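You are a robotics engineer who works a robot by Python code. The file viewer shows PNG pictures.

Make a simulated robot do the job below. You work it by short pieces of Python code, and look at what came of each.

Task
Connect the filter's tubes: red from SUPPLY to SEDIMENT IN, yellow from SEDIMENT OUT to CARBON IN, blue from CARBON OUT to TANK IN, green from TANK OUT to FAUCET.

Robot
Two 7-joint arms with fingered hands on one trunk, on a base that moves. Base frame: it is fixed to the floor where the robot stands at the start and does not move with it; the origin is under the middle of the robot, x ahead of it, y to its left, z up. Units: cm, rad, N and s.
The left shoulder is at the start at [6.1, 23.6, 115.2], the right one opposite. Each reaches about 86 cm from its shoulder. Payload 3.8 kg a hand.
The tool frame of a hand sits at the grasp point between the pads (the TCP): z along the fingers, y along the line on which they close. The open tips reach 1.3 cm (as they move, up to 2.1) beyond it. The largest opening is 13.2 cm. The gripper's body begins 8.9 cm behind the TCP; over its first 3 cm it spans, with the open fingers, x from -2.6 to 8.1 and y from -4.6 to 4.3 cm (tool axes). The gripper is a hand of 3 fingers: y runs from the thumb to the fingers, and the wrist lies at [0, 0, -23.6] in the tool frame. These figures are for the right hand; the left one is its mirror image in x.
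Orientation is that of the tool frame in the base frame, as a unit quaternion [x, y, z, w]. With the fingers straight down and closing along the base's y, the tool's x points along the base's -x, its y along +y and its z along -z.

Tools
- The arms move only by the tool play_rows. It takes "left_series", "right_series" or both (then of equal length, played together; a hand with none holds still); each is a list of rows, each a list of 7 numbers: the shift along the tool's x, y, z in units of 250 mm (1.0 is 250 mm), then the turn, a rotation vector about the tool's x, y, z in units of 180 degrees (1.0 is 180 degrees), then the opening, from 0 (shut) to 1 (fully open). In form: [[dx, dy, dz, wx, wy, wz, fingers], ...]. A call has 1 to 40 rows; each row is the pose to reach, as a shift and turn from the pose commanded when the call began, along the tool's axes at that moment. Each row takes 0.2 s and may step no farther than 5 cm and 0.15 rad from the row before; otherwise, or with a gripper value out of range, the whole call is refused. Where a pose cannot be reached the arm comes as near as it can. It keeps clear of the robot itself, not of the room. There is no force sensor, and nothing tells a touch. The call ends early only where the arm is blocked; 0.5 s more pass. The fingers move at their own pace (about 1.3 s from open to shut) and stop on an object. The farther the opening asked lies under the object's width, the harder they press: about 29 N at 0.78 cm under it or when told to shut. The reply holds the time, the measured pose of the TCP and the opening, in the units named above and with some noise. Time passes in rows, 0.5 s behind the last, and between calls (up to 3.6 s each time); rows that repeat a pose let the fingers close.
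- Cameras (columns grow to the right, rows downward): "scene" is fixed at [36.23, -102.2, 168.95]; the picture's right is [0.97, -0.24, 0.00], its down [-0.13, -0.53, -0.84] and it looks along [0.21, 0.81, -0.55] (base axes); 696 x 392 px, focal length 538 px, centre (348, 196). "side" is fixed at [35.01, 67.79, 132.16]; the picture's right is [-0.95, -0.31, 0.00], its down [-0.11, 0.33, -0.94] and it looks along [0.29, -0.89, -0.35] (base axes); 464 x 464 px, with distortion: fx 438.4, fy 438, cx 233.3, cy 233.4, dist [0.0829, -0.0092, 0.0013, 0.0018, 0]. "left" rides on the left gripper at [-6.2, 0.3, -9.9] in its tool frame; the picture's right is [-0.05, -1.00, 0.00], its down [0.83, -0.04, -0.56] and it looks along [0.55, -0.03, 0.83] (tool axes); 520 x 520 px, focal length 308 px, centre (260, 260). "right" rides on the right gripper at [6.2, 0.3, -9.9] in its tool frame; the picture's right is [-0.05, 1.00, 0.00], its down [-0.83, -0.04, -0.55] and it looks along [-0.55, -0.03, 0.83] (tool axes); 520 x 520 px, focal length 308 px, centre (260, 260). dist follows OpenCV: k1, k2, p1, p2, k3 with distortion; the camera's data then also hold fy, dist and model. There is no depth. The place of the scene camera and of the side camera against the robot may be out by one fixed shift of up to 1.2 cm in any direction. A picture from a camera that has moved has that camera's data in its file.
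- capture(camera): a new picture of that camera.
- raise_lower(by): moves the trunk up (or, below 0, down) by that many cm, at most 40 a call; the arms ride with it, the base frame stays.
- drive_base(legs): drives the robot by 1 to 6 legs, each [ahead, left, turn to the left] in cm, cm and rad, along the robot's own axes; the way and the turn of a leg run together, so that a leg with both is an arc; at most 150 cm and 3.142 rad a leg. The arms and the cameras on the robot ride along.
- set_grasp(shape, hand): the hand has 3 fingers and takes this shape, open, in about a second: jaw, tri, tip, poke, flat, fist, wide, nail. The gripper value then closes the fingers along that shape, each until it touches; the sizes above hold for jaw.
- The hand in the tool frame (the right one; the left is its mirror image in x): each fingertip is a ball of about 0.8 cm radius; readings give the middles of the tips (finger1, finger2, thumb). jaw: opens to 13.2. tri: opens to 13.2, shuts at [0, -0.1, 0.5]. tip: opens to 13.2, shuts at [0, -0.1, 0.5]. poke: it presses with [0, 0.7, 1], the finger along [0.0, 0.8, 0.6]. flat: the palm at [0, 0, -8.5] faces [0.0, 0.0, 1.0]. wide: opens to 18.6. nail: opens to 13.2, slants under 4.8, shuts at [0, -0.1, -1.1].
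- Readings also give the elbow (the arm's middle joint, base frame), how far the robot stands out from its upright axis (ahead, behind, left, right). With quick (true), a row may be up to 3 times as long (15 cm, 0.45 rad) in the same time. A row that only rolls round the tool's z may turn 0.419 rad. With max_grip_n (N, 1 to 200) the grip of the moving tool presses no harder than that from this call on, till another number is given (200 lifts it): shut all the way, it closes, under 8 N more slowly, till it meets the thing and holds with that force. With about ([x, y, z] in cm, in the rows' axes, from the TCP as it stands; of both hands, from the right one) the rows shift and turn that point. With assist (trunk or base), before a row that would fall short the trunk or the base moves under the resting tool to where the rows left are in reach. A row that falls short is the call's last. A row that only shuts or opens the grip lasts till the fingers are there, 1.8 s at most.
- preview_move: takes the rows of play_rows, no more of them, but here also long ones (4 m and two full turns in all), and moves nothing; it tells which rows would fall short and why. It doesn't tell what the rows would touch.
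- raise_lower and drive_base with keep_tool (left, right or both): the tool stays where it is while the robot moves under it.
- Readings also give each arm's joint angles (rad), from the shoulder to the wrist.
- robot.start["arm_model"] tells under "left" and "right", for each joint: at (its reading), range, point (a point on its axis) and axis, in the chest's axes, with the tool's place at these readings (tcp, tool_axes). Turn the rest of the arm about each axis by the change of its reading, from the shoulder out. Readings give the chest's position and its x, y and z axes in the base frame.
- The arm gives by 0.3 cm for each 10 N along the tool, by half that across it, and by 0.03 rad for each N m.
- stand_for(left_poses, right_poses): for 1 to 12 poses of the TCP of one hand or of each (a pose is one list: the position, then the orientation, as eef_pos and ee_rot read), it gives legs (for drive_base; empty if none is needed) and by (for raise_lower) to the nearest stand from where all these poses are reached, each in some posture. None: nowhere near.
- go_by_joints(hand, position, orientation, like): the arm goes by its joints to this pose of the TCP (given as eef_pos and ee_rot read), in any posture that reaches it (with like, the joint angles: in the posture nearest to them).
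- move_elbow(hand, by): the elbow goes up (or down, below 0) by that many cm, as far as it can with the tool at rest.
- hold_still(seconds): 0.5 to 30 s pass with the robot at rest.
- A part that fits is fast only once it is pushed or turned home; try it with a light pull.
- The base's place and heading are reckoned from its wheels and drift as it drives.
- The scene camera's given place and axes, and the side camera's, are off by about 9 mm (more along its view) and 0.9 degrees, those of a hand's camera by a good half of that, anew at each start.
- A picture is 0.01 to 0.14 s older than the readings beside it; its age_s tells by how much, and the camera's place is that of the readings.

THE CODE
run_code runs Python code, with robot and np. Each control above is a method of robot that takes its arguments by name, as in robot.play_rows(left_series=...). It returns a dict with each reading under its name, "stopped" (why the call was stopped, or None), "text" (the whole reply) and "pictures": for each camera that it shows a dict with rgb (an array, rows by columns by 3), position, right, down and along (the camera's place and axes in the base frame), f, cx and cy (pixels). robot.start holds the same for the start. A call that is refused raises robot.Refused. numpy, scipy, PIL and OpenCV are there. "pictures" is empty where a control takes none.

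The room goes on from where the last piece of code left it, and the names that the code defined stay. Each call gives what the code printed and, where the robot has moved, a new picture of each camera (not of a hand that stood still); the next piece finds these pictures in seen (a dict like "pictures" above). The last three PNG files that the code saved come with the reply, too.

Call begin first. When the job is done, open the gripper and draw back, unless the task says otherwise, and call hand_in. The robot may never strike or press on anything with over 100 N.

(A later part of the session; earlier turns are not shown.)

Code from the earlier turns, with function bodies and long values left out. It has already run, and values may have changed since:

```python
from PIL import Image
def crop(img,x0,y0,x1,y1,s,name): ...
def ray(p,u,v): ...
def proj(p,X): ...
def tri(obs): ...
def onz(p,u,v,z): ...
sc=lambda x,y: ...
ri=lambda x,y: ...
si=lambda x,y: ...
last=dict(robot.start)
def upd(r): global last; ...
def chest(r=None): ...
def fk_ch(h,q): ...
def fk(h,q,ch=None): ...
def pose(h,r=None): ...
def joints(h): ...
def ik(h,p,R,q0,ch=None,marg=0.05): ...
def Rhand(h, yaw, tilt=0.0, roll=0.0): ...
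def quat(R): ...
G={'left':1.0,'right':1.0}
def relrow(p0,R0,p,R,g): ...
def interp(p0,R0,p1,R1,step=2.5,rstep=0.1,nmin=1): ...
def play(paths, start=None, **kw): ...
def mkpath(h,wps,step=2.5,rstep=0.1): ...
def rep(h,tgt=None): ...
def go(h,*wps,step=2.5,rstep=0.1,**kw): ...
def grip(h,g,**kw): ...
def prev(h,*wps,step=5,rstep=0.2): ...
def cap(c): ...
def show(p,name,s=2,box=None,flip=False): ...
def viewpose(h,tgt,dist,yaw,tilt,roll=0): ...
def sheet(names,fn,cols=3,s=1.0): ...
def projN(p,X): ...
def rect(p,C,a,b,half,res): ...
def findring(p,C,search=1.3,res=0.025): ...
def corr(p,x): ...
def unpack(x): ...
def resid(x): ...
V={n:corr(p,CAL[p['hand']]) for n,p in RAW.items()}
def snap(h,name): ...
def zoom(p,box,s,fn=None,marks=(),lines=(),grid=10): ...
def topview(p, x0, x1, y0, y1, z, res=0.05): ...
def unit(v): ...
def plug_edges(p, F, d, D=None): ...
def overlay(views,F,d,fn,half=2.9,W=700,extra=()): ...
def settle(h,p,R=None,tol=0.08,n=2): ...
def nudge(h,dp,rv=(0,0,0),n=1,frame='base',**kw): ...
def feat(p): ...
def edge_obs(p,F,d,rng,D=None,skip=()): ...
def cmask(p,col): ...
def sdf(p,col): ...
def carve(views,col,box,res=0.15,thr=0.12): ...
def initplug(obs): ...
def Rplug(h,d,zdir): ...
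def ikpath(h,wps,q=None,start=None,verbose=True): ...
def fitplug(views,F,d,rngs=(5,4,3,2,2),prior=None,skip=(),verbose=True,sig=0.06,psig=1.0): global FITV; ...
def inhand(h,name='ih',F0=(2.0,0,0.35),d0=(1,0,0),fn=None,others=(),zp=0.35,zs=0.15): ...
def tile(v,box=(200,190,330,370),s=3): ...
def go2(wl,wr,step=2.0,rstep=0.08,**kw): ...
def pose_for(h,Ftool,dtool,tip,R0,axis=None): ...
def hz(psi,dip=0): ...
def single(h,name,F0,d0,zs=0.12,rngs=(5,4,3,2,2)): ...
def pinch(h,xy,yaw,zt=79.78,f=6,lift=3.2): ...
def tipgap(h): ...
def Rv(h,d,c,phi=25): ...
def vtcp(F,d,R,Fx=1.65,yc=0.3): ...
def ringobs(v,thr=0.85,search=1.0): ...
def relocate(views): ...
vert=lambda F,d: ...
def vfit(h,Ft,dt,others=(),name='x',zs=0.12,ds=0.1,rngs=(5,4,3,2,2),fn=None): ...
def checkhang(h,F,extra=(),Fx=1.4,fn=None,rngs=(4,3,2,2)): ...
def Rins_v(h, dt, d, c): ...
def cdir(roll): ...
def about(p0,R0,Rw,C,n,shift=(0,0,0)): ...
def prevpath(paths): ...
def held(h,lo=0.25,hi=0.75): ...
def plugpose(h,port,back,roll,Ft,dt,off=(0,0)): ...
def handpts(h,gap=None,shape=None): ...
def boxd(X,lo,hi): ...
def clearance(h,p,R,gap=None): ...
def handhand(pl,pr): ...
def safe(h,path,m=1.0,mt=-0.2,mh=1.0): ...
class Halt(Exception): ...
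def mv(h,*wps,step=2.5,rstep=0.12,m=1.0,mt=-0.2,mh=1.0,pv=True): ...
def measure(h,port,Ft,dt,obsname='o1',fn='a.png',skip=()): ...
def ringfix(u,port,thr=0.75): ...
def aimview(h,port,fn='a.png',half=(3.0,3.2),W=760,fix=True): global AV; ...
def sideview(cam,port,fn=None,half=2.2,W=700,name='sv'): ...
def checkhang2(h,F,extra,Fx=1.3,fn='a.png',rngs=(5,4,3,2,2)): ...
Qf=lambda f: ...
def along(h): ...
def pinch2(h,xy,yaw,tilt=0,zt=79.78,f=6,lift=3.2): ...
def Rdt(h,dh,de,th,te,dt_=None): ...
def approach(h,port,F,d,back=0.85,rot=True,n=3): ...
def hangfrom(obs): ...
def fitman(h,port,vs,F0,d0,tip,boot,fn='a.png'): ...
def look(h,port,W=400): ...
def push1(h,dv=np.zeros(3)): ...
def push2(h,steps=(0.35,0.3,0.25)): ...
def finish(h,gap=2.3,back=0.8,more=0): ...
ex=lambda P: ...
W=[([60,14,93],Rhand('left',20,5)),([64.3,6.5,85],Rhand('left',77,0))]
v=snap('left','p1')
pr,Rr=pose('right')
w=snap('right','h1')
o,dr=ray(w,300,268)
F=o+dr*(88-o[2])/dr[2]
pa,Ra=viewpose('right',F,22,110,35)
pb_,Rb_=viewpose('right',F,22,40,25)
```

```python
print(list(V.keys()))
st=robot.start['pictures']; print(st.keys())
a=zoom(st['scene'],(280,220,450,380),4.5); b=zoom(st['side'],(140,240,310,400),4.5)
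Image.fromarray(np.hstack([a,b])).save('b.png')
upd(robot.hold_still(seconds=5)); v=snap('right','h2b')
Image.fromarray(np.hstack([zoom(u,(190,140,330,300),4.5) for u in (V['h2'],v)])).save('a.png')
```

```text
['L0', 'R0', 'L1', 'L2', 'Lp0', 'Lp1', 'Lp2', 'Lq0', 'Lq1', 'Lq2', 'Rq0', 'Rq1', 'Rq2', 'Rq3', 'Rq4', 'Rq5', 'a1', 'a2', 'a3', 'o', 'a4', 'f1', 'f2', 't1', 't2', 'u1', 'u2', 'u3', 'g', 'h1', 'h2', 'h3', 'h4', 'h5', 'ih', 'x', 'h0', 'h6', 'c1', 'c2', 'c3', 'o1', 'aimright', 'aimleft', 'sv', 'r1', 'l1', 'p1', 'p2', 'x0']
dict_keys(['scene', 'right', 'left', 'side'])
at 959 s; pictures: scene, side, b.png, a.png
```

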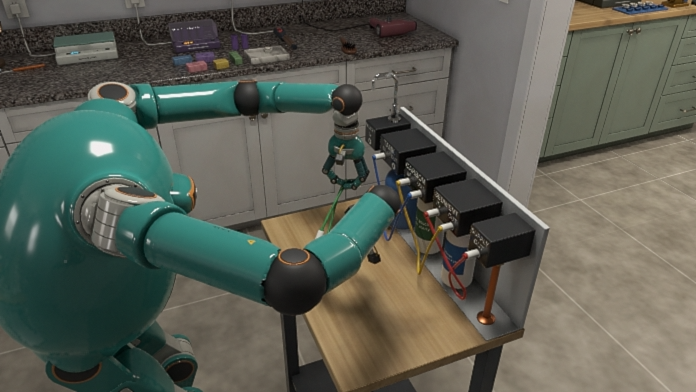

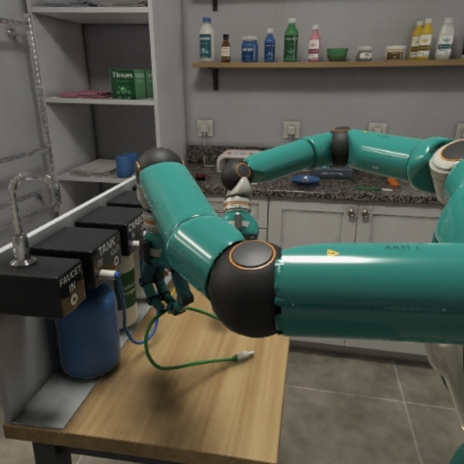

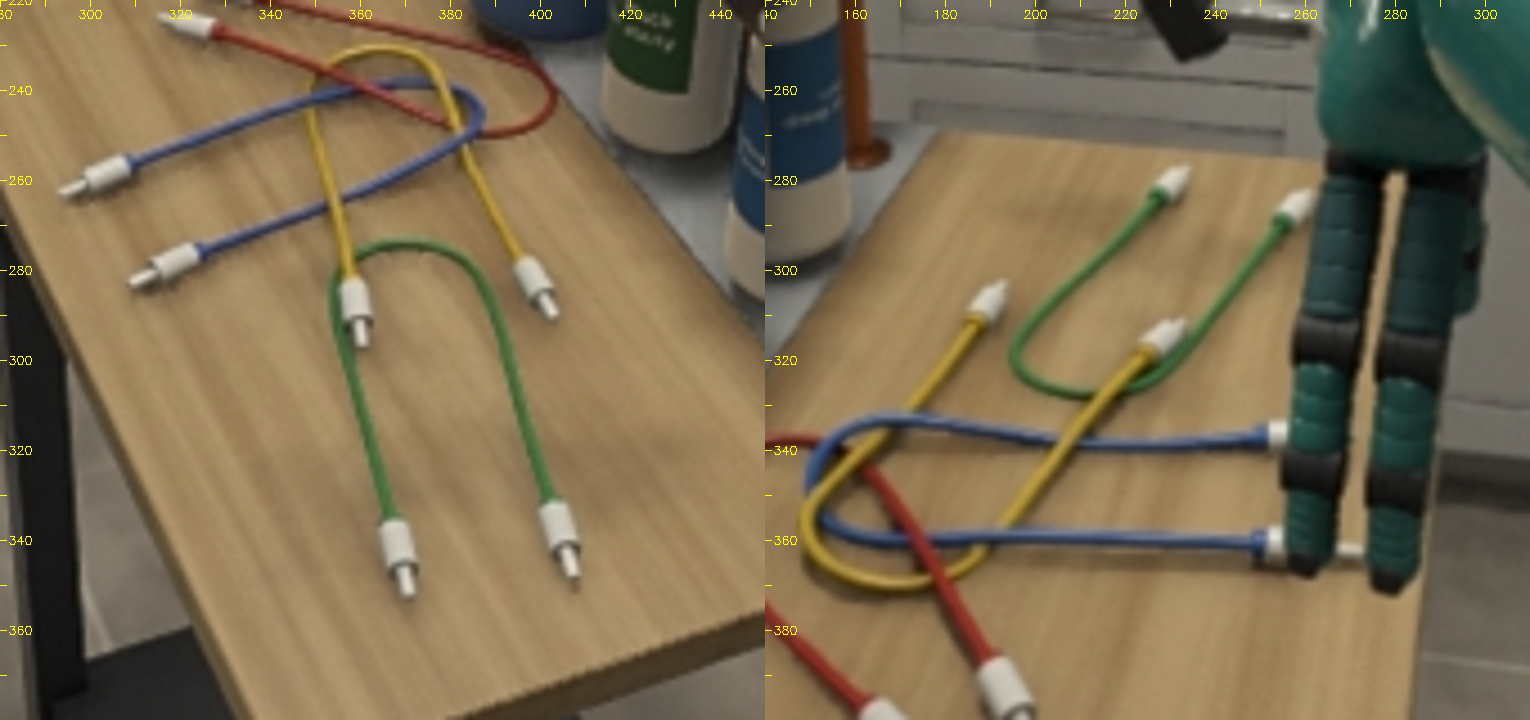

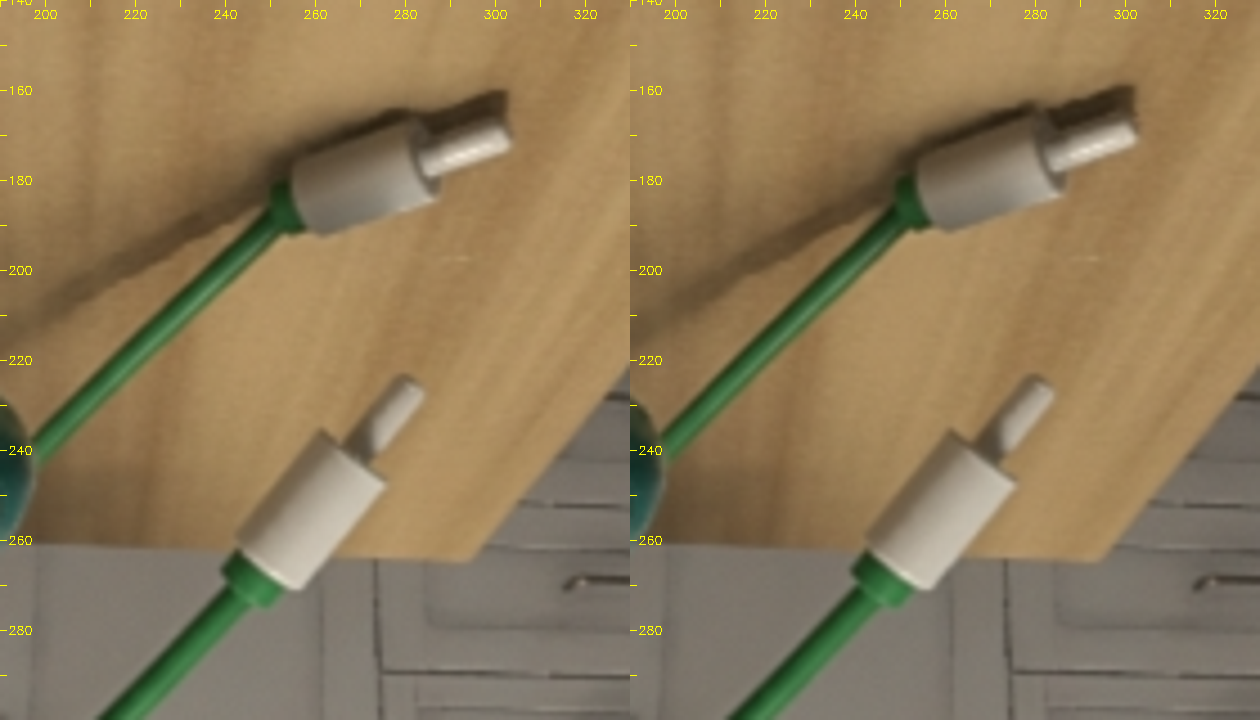

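```python
pr,Rr=pose('right'); mv('right',(pr+[1,-3,2],Rr))
pl,Rl=pose('left'); ikpath('left',[(pl+[0,0,8],Rl)])
mv('left',(pl+[0,0,8],Rl),step=1.0,mt=-2); upd(robot.hold_still(seconds=1.5))
v=snap('right','h2b'); show(v,'a.png',2)
```

```text
right [ 60.39 -11.37  93.2 ] err 0.16 q [ 1.48  1.38 -1.16  1.71  2.19 -1.21 -2.81] gap 6.01
  ik [ 65.5   11.06 102.2 ] q [ 1.87  0.49 -0.92  1.14  1.43 -1.91  0.36] e 0.00 worst 0.00 elbow [ 45.38  30.89 116.46] wrist [ 65.65  10.99 125.84]
left [ 65.47  11.16 102.17] err 0.11 q [ 1.94  0.54 -1.07  1.14  1.57 -1.82  0.36] gap 0.04
at 964 s; pictures: scene, right, left, side, a.png
```

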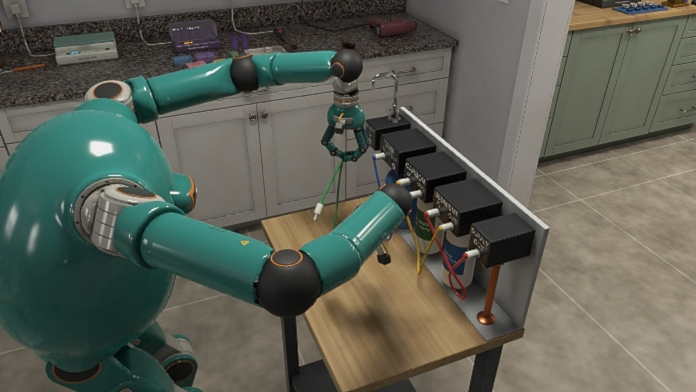

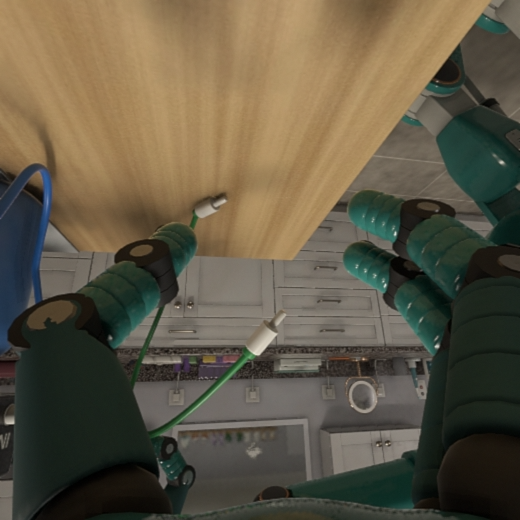

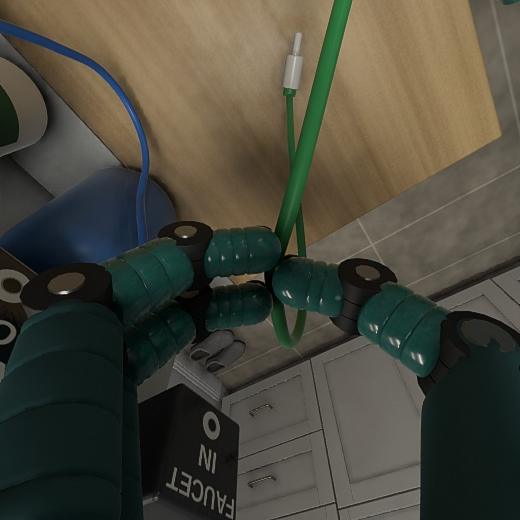

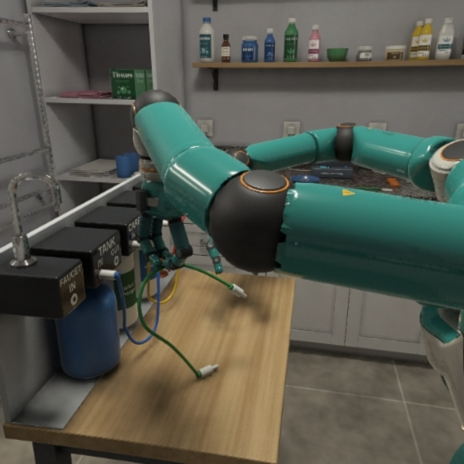

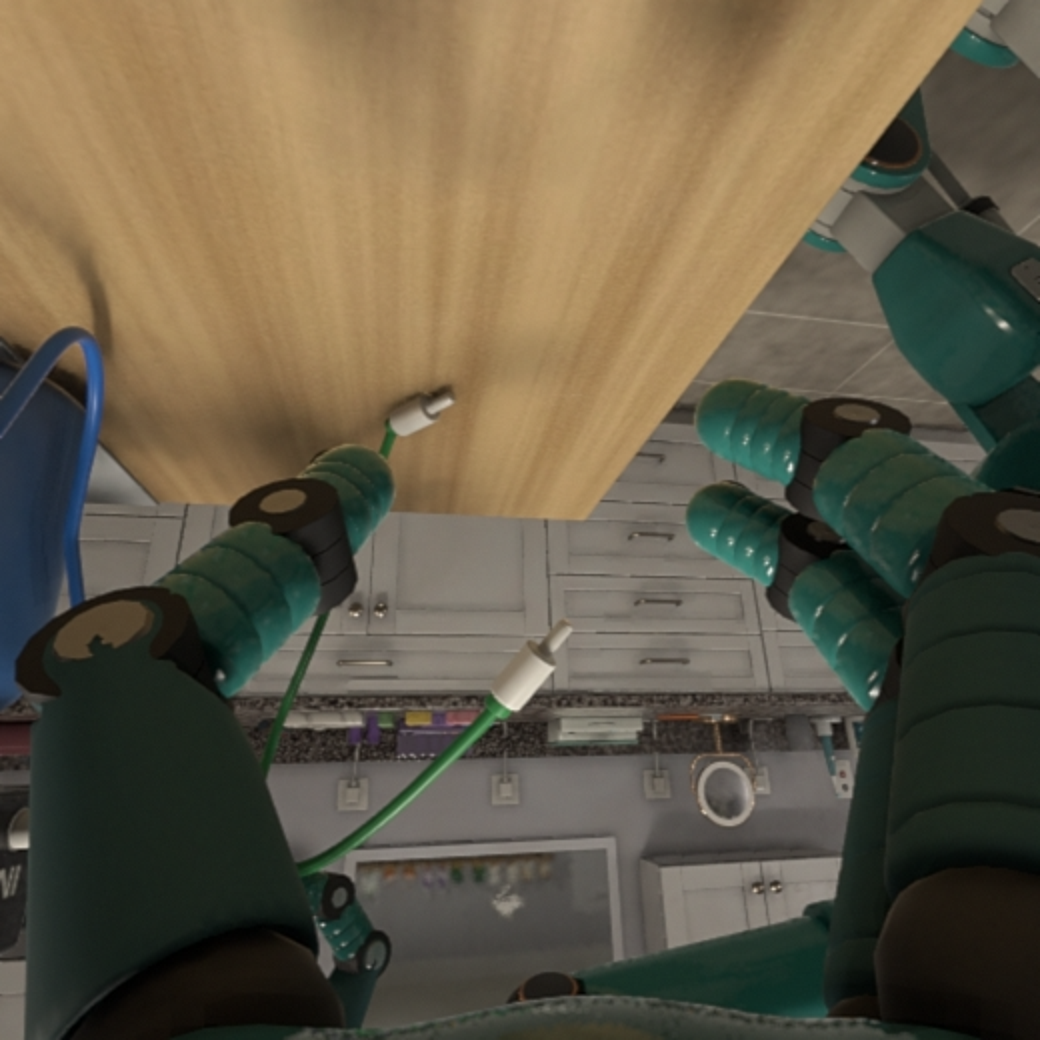

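```python
pr,Rr=pose('right'); mv('right',(pr+[0,-6,1],Rr))
mv('left',([65.5,8,93],Rhand('left',60,6)),([64.5,5,86],Rhand('left',60,12)),step=0.8,mt=-2); upd(robot.hold_still(seconds=1.0))
v=snap('right','h2b'); show(v,'b.png',2)
mv('left',([65,8,90],Rhand('left',55,4)),([65.5,11,94],Rhand('left',60)),step=0.8,mt=-2); upd(robot.hold_still(seconds=1.5))
v=snap('right','h1'); show(v,'a.png',2); print(tipgap('left'))
```

```text
right [ 60.33 -17.46  94.09] err 0.16 q [ 1.43  1.49 -1.14  1.67  2.26 -1.29 -2.95] gap 6.01
left [64.59  4.76 86.02] err 0.26 q [ 1.79  0.3  -1.29  1.16  1.29 -1.63  0.56] gap 0.04
left [65.48 11.07 93.9 ] err 0.12 q [ 1.81  0.54 -1.13  1.22  1.49 -1.69  0.39] gap 0.04
1.505
at 976 s; pictures: scene, right, left, side, b.png, a.png
```

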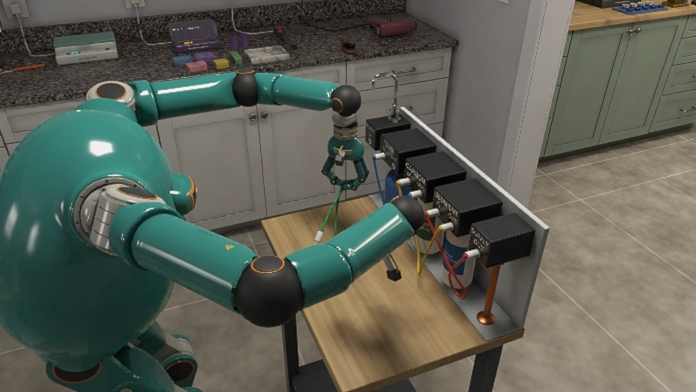

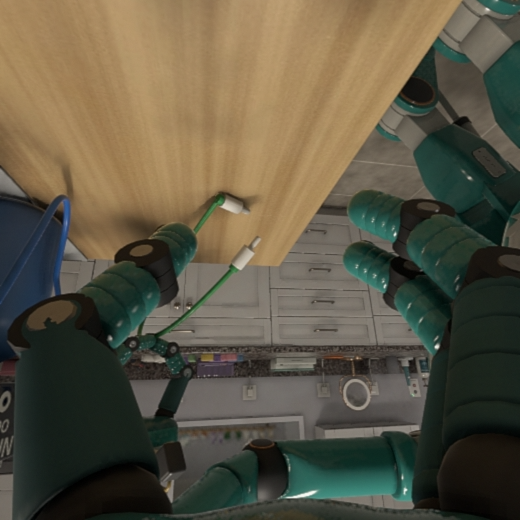

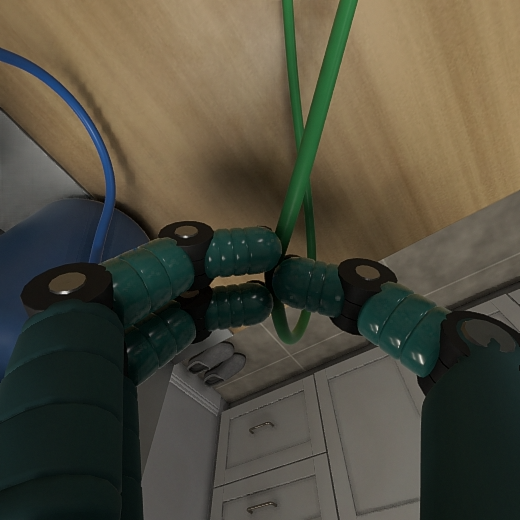

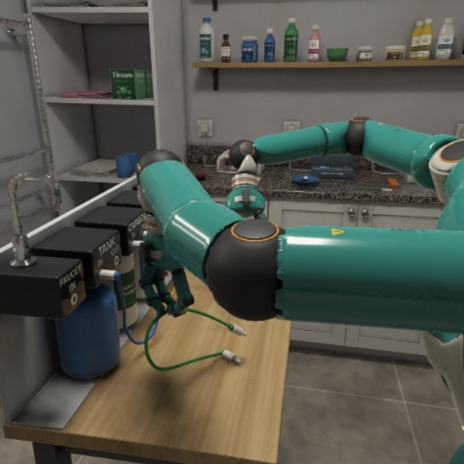

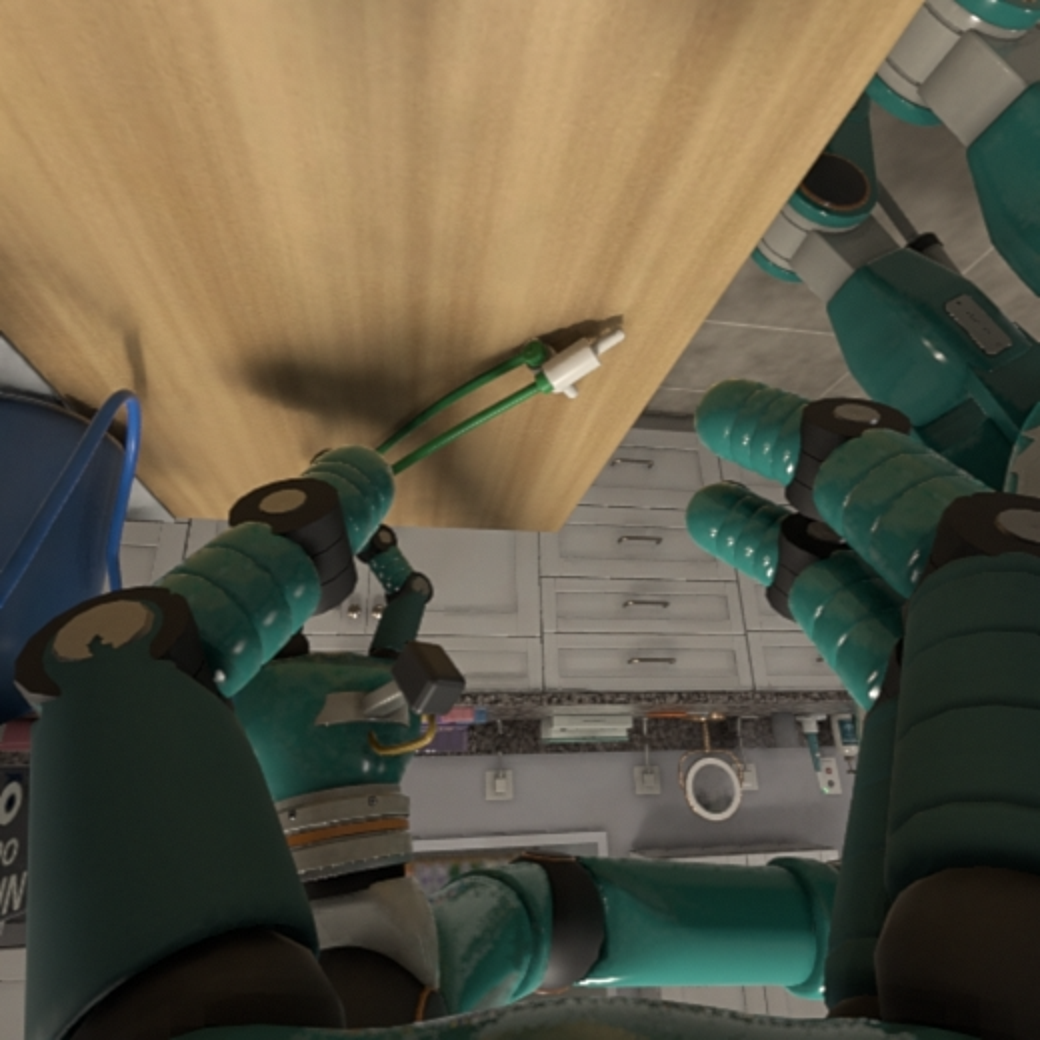

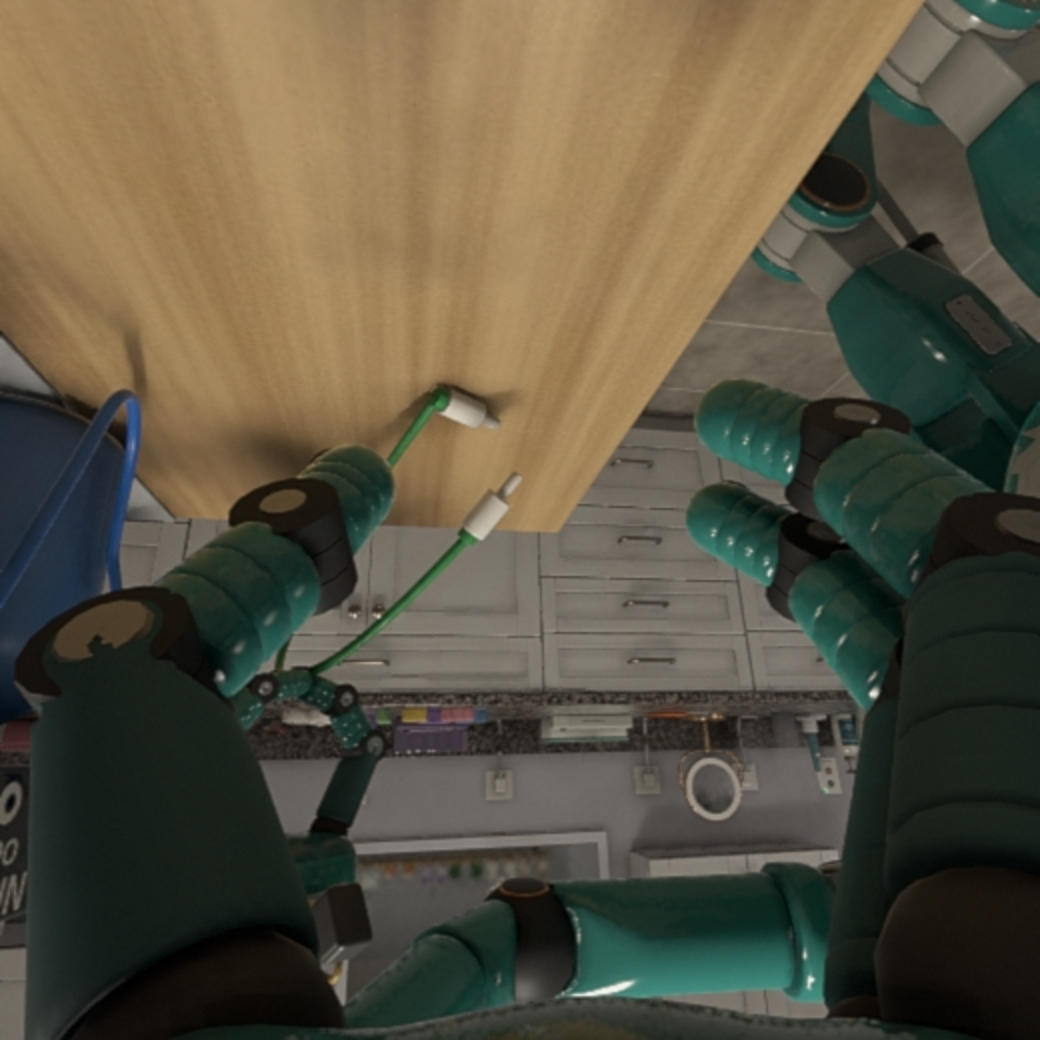

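```python
W=[([66,11,94],Rhand('left',84)),([62.5,12,90],Rhand('left',84)),([59,13,85],Rhand('left',84)),([58,13,81],Rhand('left',84))]
ikpath('left',W)
mv('left',*W[:3],step=0.8,rstep=0.06,mt=-2); upd(robot.hold_still(seconds=0.5))
v=snap('right','h1'); show(v,'a.png',2); print(tipgap('left'))
```

```text
ik [66. 11. 94.] q [ 1.81  0.52 -1.12  1.17  1.48 -1.69  0.78] e 0.00 worst 0.00 elbow [ 44.98  32.01 114.22] wrist [ 65.99  11.   117.64]
  ik [62.5 12.  90. ] q [ 1.71  0.6  -1.14  1.4   1.45 -1.65  0.9 ] e 0.00 worst 0.00 elbow [ 43.98  35.41 111.63] wrist [ 62.5   12.   113.64]
  ik [59. 13. 85.] q [ 1.6   0.66 -1.18  1.57  1.39 -1.59  0.98] e 0.00 worst 0.00 elbow [ 42.62  38.04 108.72] wrist [ 59.    13.   108.64]
  ik [58. 13. 81.] q [ 1.54  0.64 -1.21  1.58  1.33 -1.53  1.  ] e 0.00 worst 0.00 elbow [ 42.05  38.24 106.6 ] wrist [ 57.99  13.   104.64]
left [58.92 12.97 85.26] err 0.27 q [ 1.61  0.66 -1.19  1.58  1.4  -1.57  0.99] gap 0.04
1.525
at 981 s; pictures: scene, left, side, a.png
```

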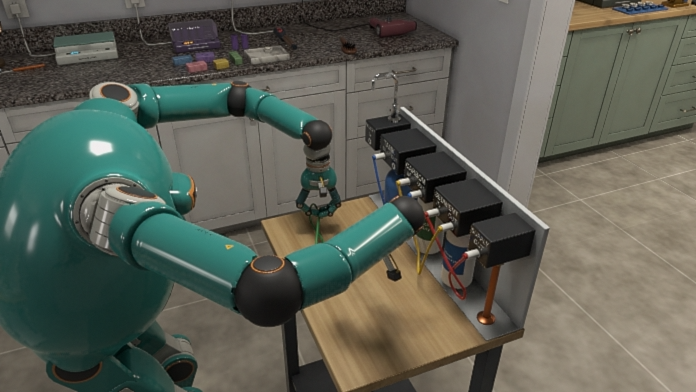

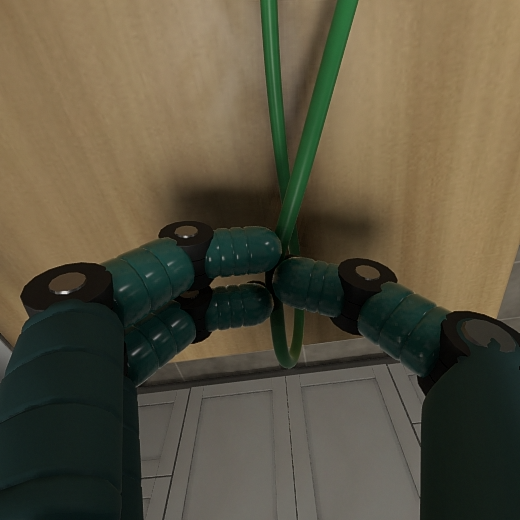

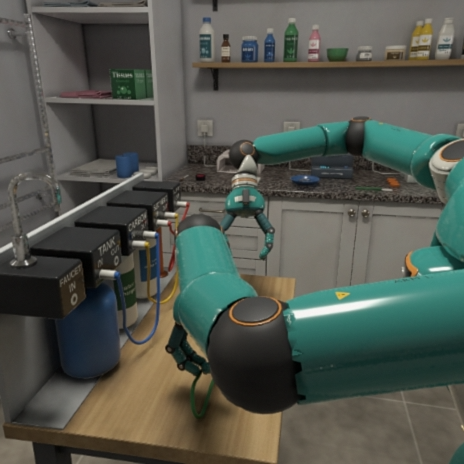

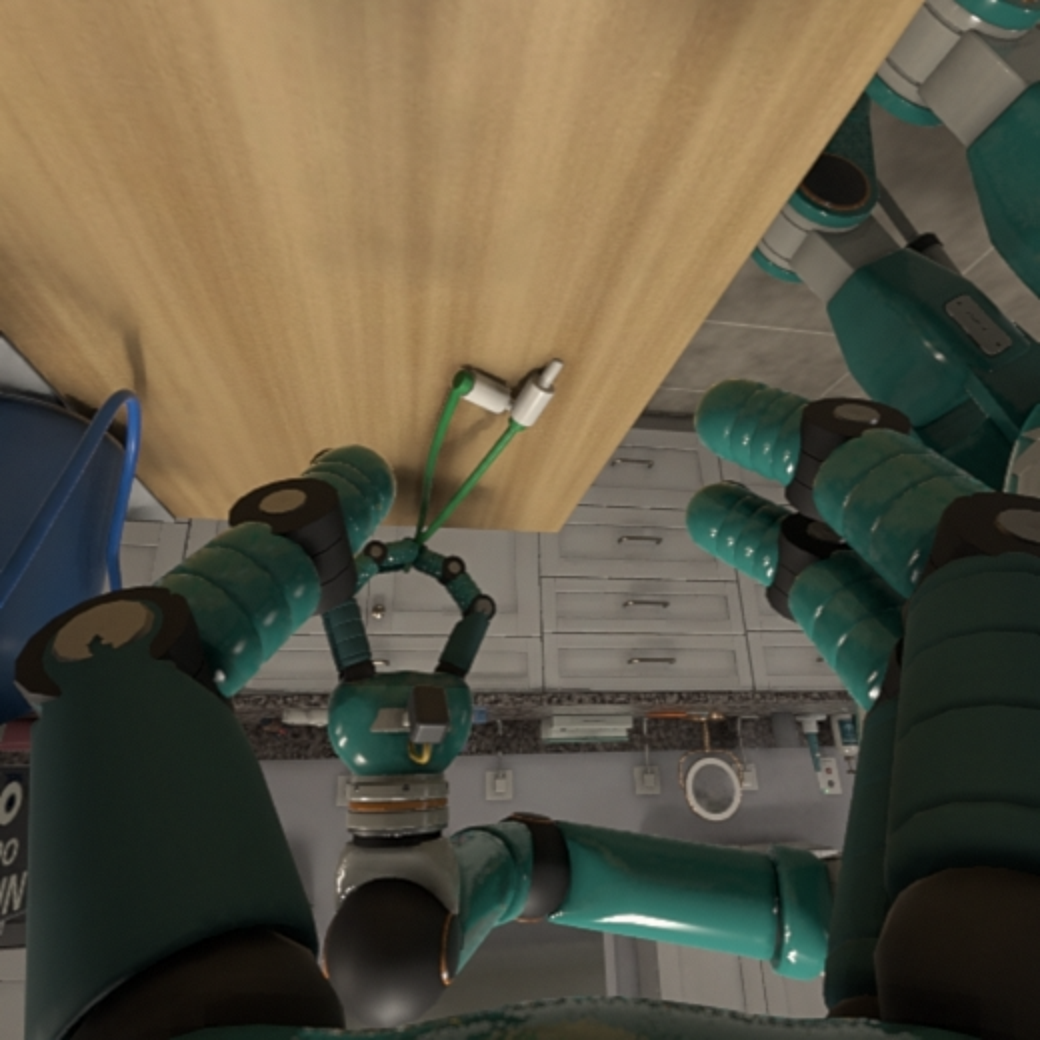

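```python
W=[([60,12,88],Rhand('left',84,0,-15)),([59,12,88],Rhand('left',84,0,-35)),([56.5,12,84.5],Rhand('left',84,0,-40))]
ikpath('left',W)
mv('left',*W,step=0.8,rstep=0.06,mt=-1); upd(robot.hold_still(seconds=0.5))
v=snap('right','h1'); show(v,'a.png',2); print(tipgap('left'))
```

```text
ik [60. 12. 88.] q [ 1.61  0.73 -1.18  1.81  1.2  -1.5   1.16] e 0.00 worst 0.00 elbow [ 41.99  40.06 110.04] wrist [ 53.91  12.64 110.83]
  ik [59. 12. 88.] q [ 1.51  0.8  -1.23  2.12  0.75 -1.47  1.41] e 0.00 worst 0.00 elbow [ 40.02  42.82 107.75] wrist [ 45.51  13.42 107.36]
  ik [56.5 12.  84.5] q [ 1.41  0.79 -1.32  2.22  0.5  -1.48  1.51] e 0.00 worst 0.00 elbow [ 38.71  43.32 104.53] wrist [ 41.39  13.59 102.61]
left [56.52 11.81 84.17] err 0.38 q [ 1.42  0.79 -1.34  2.21  0.5  -1.48  1.53] gap 0.04
1.55
at 986 s; pictures: scene, left, side, a.png
```

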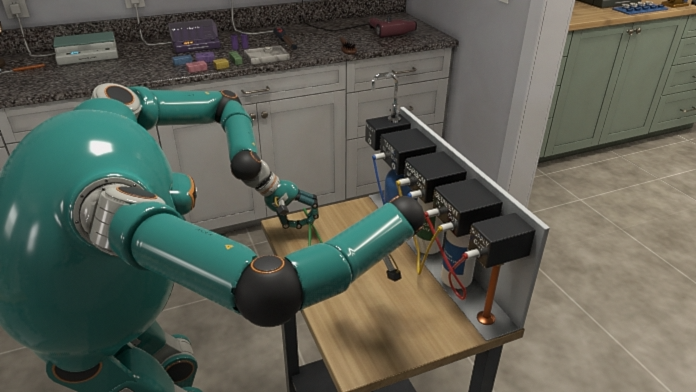

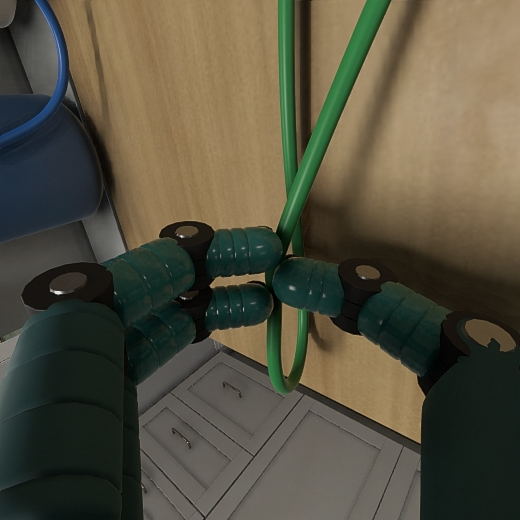

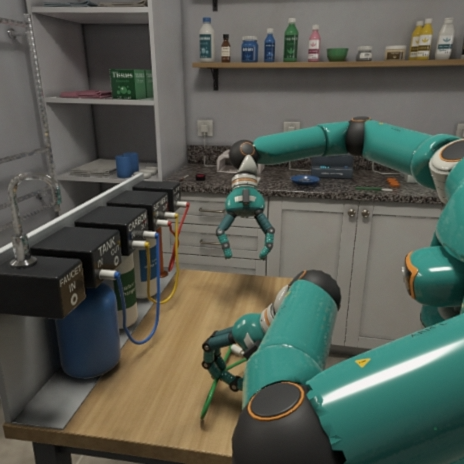

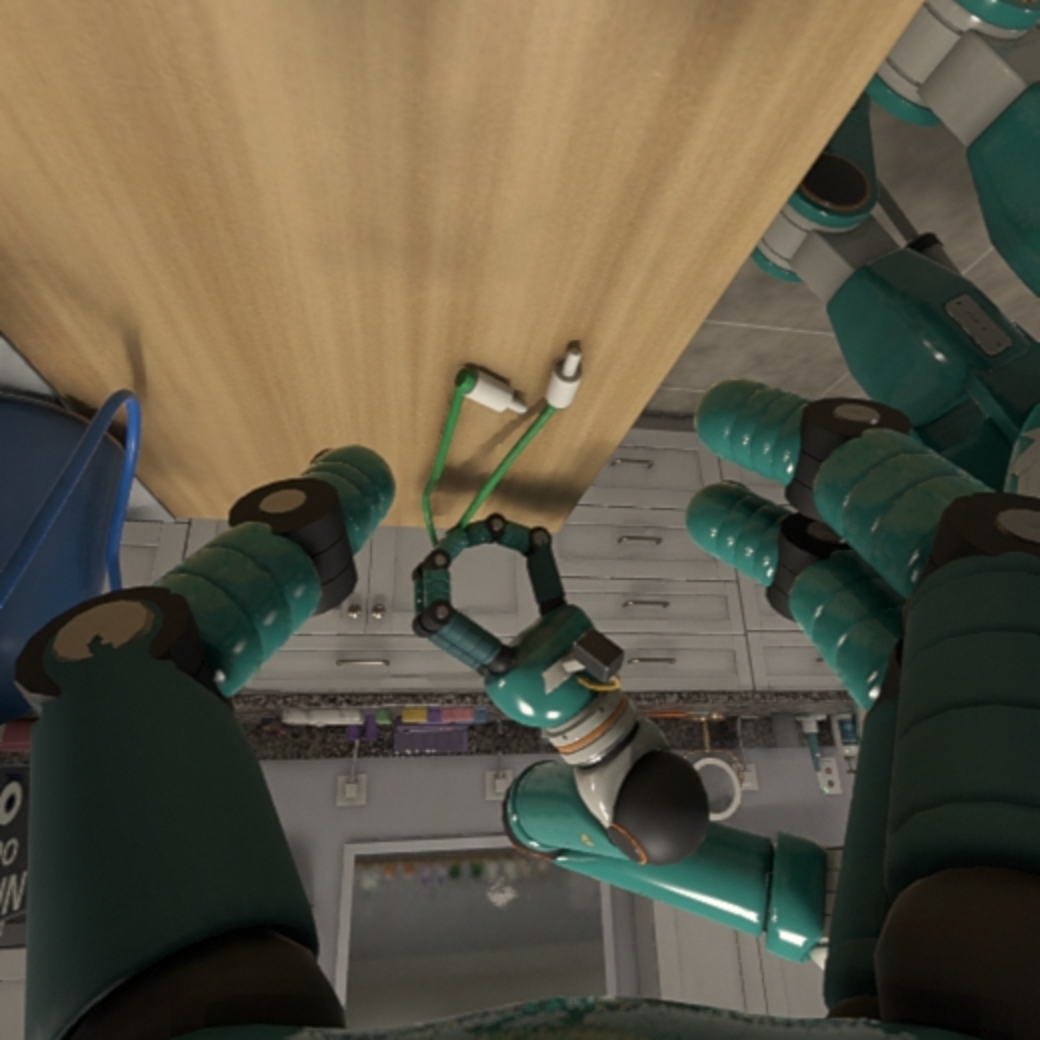

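```python
p,R=pose('left')
mv('left',(p+[2.5,-2.5,0],R),step=0.7,mt=-1)
grip('left',2.6/13.2)
p,R=pose('left')
go('left',(p+[-3.5,0.3,0.3],R),(p+[-5,0.5,6],R),step=1.0)
mv('left',([56,6,94],Rhand('left',75,-5)),mt=-1); upd(robot.hold_still(seconds=0.5))
v=snap('left','p1'); w=snap('right','p2')
Image.fromarray(np.hstack([topview(v,46,72,-10,24,80.3,0.045),topview(w,46,72,-10,24,80.3,0.045)])).save('b.png')
```

```text
left [58.92  9.6  84.23] err 0.31 q [ 1.47  0.71 -1.34  2.09  0.53 -1.45  1.51] gap 0.04
left gap 2.59 [[-1.19, 2.13, -1.17], [1.25, 2.08, -1.06], [0.02, -2.25, -1.13]]
left p=[54.03 10.2  90.41] gap=2.62 q=[ 1.53  0.76 -1.26  2.33  0.65 -1.64  1.58] elb=[40.91, 41.64, 107.8] err=[0.12 0.08 0.17] rerr=[-0.15  0.01 -0.06]
left [56.16  5.84 93.99] err 0.23 q [ 1.73  0.57 -1.06  1.61  1.53 -1.69  0.99] gap 2.62
at 994 s; pictures: scene, left, side, b.png
```

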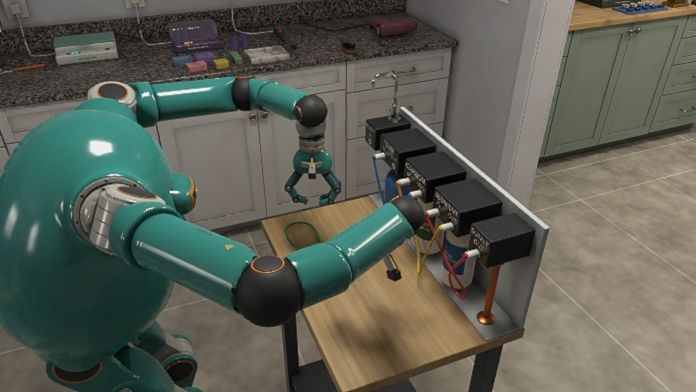

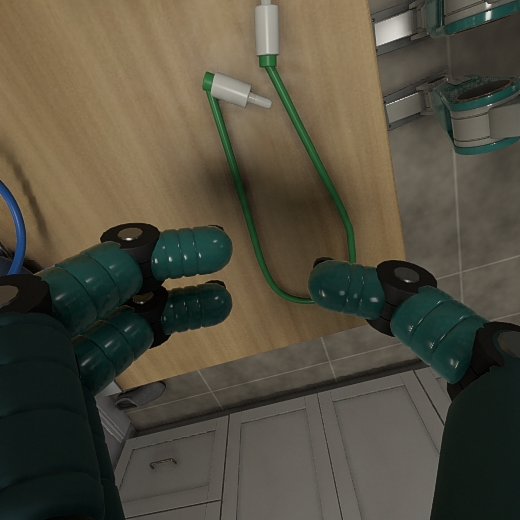

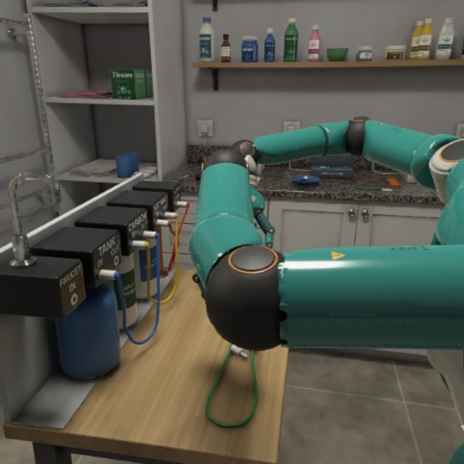

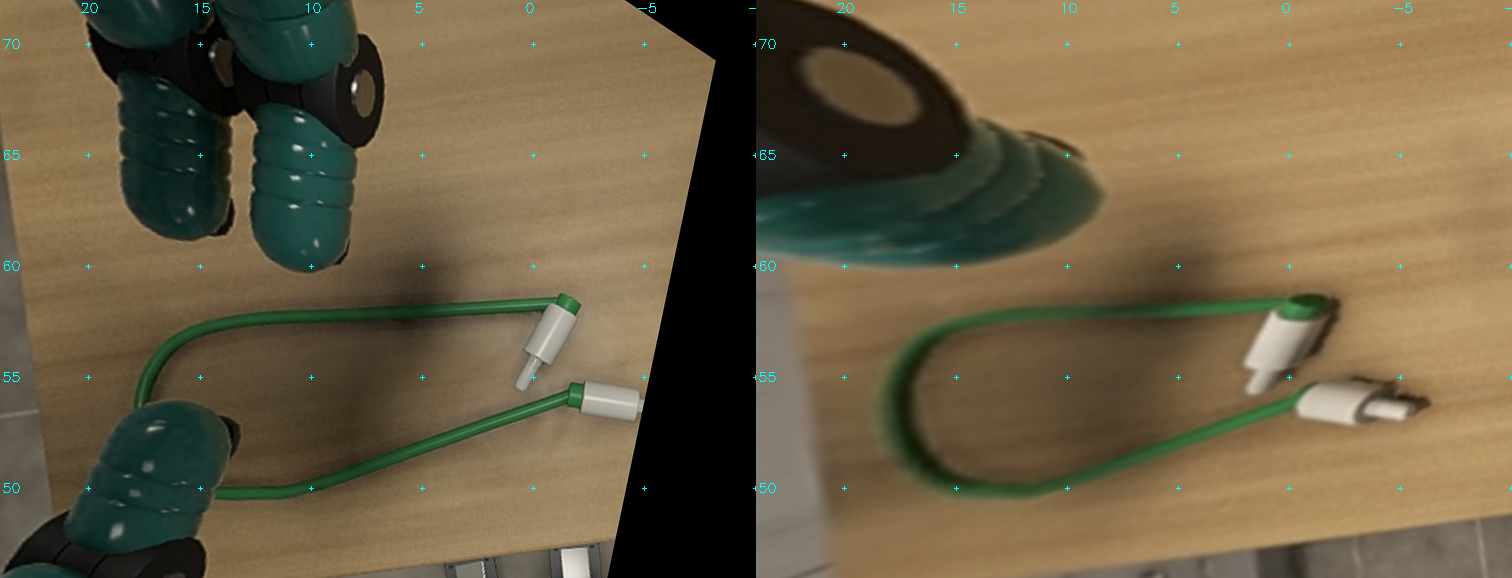

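```python
G['left']=1.9/13.2
mv('left',([57.7,11,85],Rhand('left',92,0)),mt=-2); upd(robot.hold_still(seconds=0.5)); print(last['left_fingertips'])
v=snap('left','p1'); Image.fromarray(topview(v,50,66,3,19,80.3,0.025)).save('b.png')
pinch2('left',(57.78,11),92,0,zt=79.78)
assert tipgap('left')>1.35
mv('left',([62,11,86],Rhand('left',65)),([65.5,11,88],Rhand('left',45)),([65.5,11,93.5],Rhand('left',60)),step=1.0,rstep=0.06,mt=-2)
upd(robot.hold_still(seconds=1.0))
w=snap('right','h1'); show(w,'a.png',2); print(tipgap('left'))
```

```text
left [57.64 10.94 84.94] err 0.10 q [ 1.58  0.62 -1.15  1.61  1.37 -1.61  1.19] gap 1.97
[[-1.21, 1.81, -1.14], [1.14, 1.82, -1.07], [-0.1, -1.87, -1.17]]
left p=[57.68 11.   82.  ] gap=1.97 q=[ 1.56  0.6  -1.2   1.59  1.33 -1.56  1.18] elb=[42.63, 37.01, 106.66] err=[-0.1   0.    0.02] rerr=[ 0.24 -0.08 -0.22]
left p=[57.66 11.17 79.73] gap=1.97 q=[ 1.53  0.59 -1.22  1.56  1.3  -1.53  1.16] elb=[42.52, 36.64, 105.63] err=[-0.12  0.17 -0.05] rerr=[ 0.24 -0.08 -0.3 ]
left gap 0.0 [[-1.11, 0.41, -0.95], [1.13, 0.45, -0.95], [0.02, -1.14, -1.04]]
left moved [-0.27  0.03  3.17] now [57.71 11.16 82.96] gap 0.0
[[-1.2, 0.52, -0.89], [1.19, 0.47, -1.01], [-0.02, -1.13, -1.09]] tipgap 1.625
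left [65.66 10.91 93.5 ] err 0.18 q [ 1.8   0.53 -1.13  1.2   1.48 -1.69  0.39] gap 0.0
1.4649999999999999
at 1008 s; pictures: scene, left, side, b.png, a.png
```

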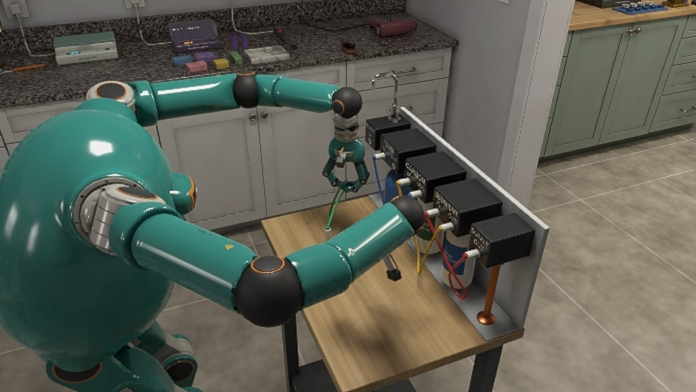

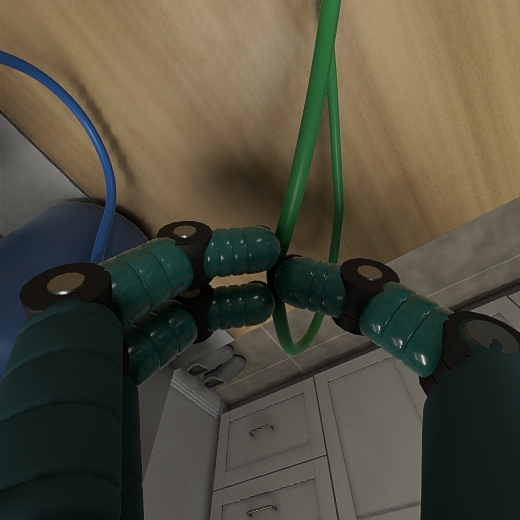

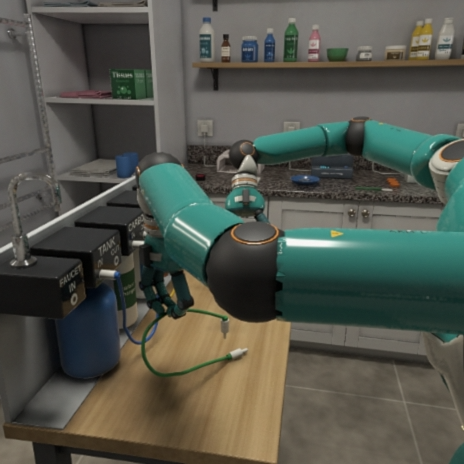

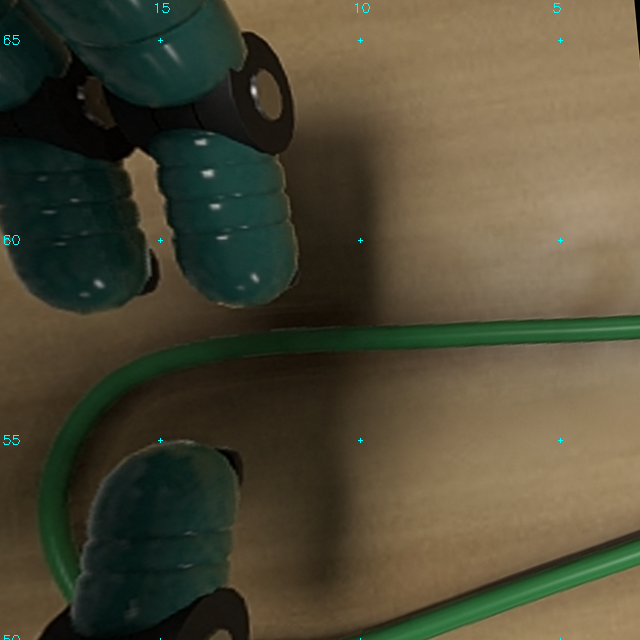

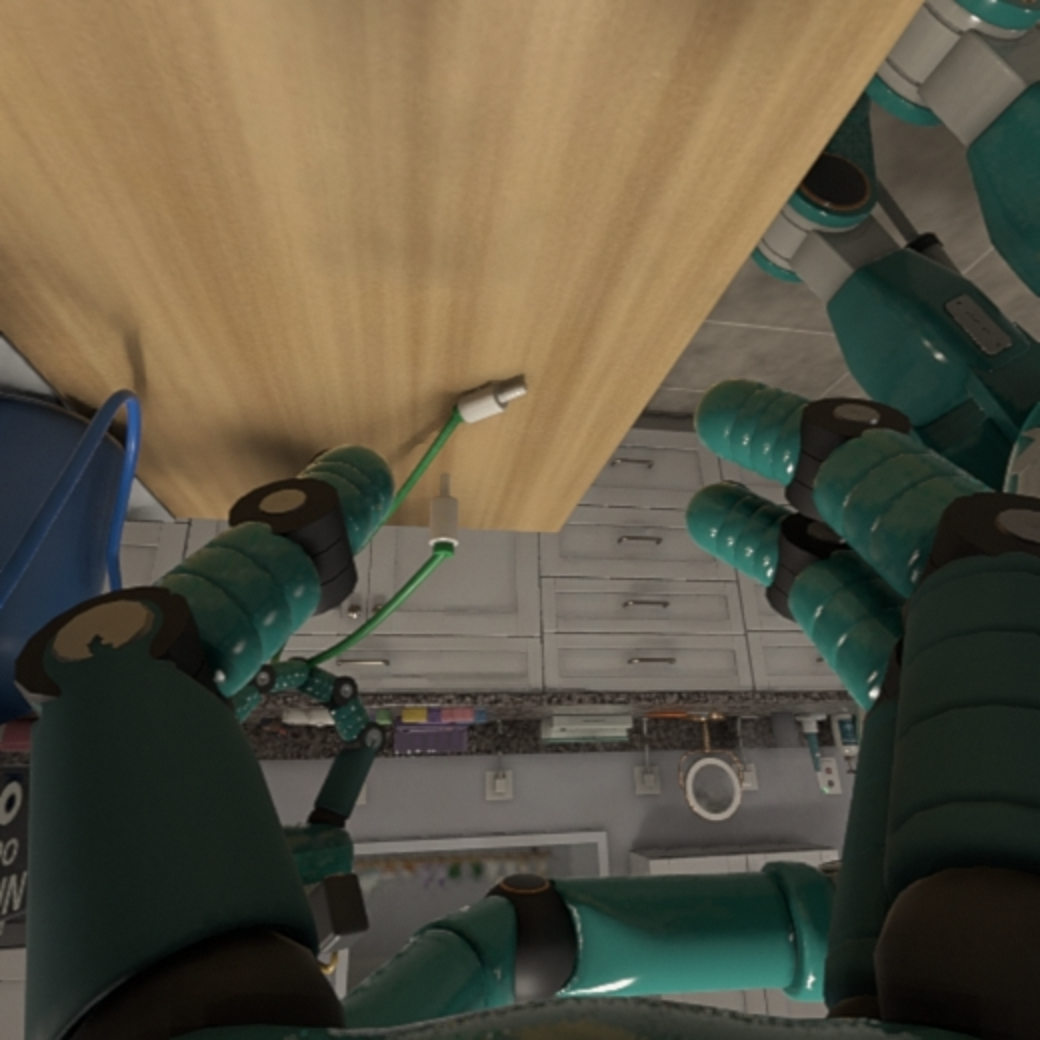

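```python
F=hangfrom([(w,(221.3,274.5),(222.3,238))])
G['right']=5/13.2
pa,Ra=viewpose('right',F+[0,0,1],19.5,95,33); pb_,Rb_=viewpose('right',F+[0,0,1],19.5,48,25)
ikpath('right',[(pa,Ra),(pb_,Rb_)])
mv('right',(pa,Ra)); upd(robot.hold_still(seconds=0.5)); snap('right','h2')
mv('right',(pb_,Rb_)); upd(robot.hold_still(seconds=0.5)); snap('right','h3')
Image.fromarray(np.hstack([zoom(V[k],(200,180,320,320),5.5) for k in ('h2','h3')])).save('a.png')
```

```text
boot [58.19  5.05 87.94] res [ 0.  0. -0. -0.]
  ik [58.54 -2.25 88.71] q [ 1.52  1.24 -1.28  1.92  1.85 -0.9  -2.21] e 0.00 worst 0.00 elbow [ 45.47 -40.83 113.99] wrist [ 59.67 -15.08 108.52]
  ik [53.39  0.15 89.7 ] q [ 1.62  1.12 -1.3   2.33  1.14 -1.2  -0.61] e 0.00 worst 0.00 elbow [ 48.08 -36.97 114.43] wrist [ 46.71  -7.28 111.11]
right [58.55 -2.26 88.82] err 0.11 q [ 1.53  1.24 -1.29  1.91  1.87 -0.9  -2.22] gap 5.02
right [53.47  0.1  89.71] err 0.09 q [ 1.68  1.13 -1.38  2.33  1.13 -1.14 -0.58] gap 5.01
at 1017 s; pictures: scene, right, side, a.png
```

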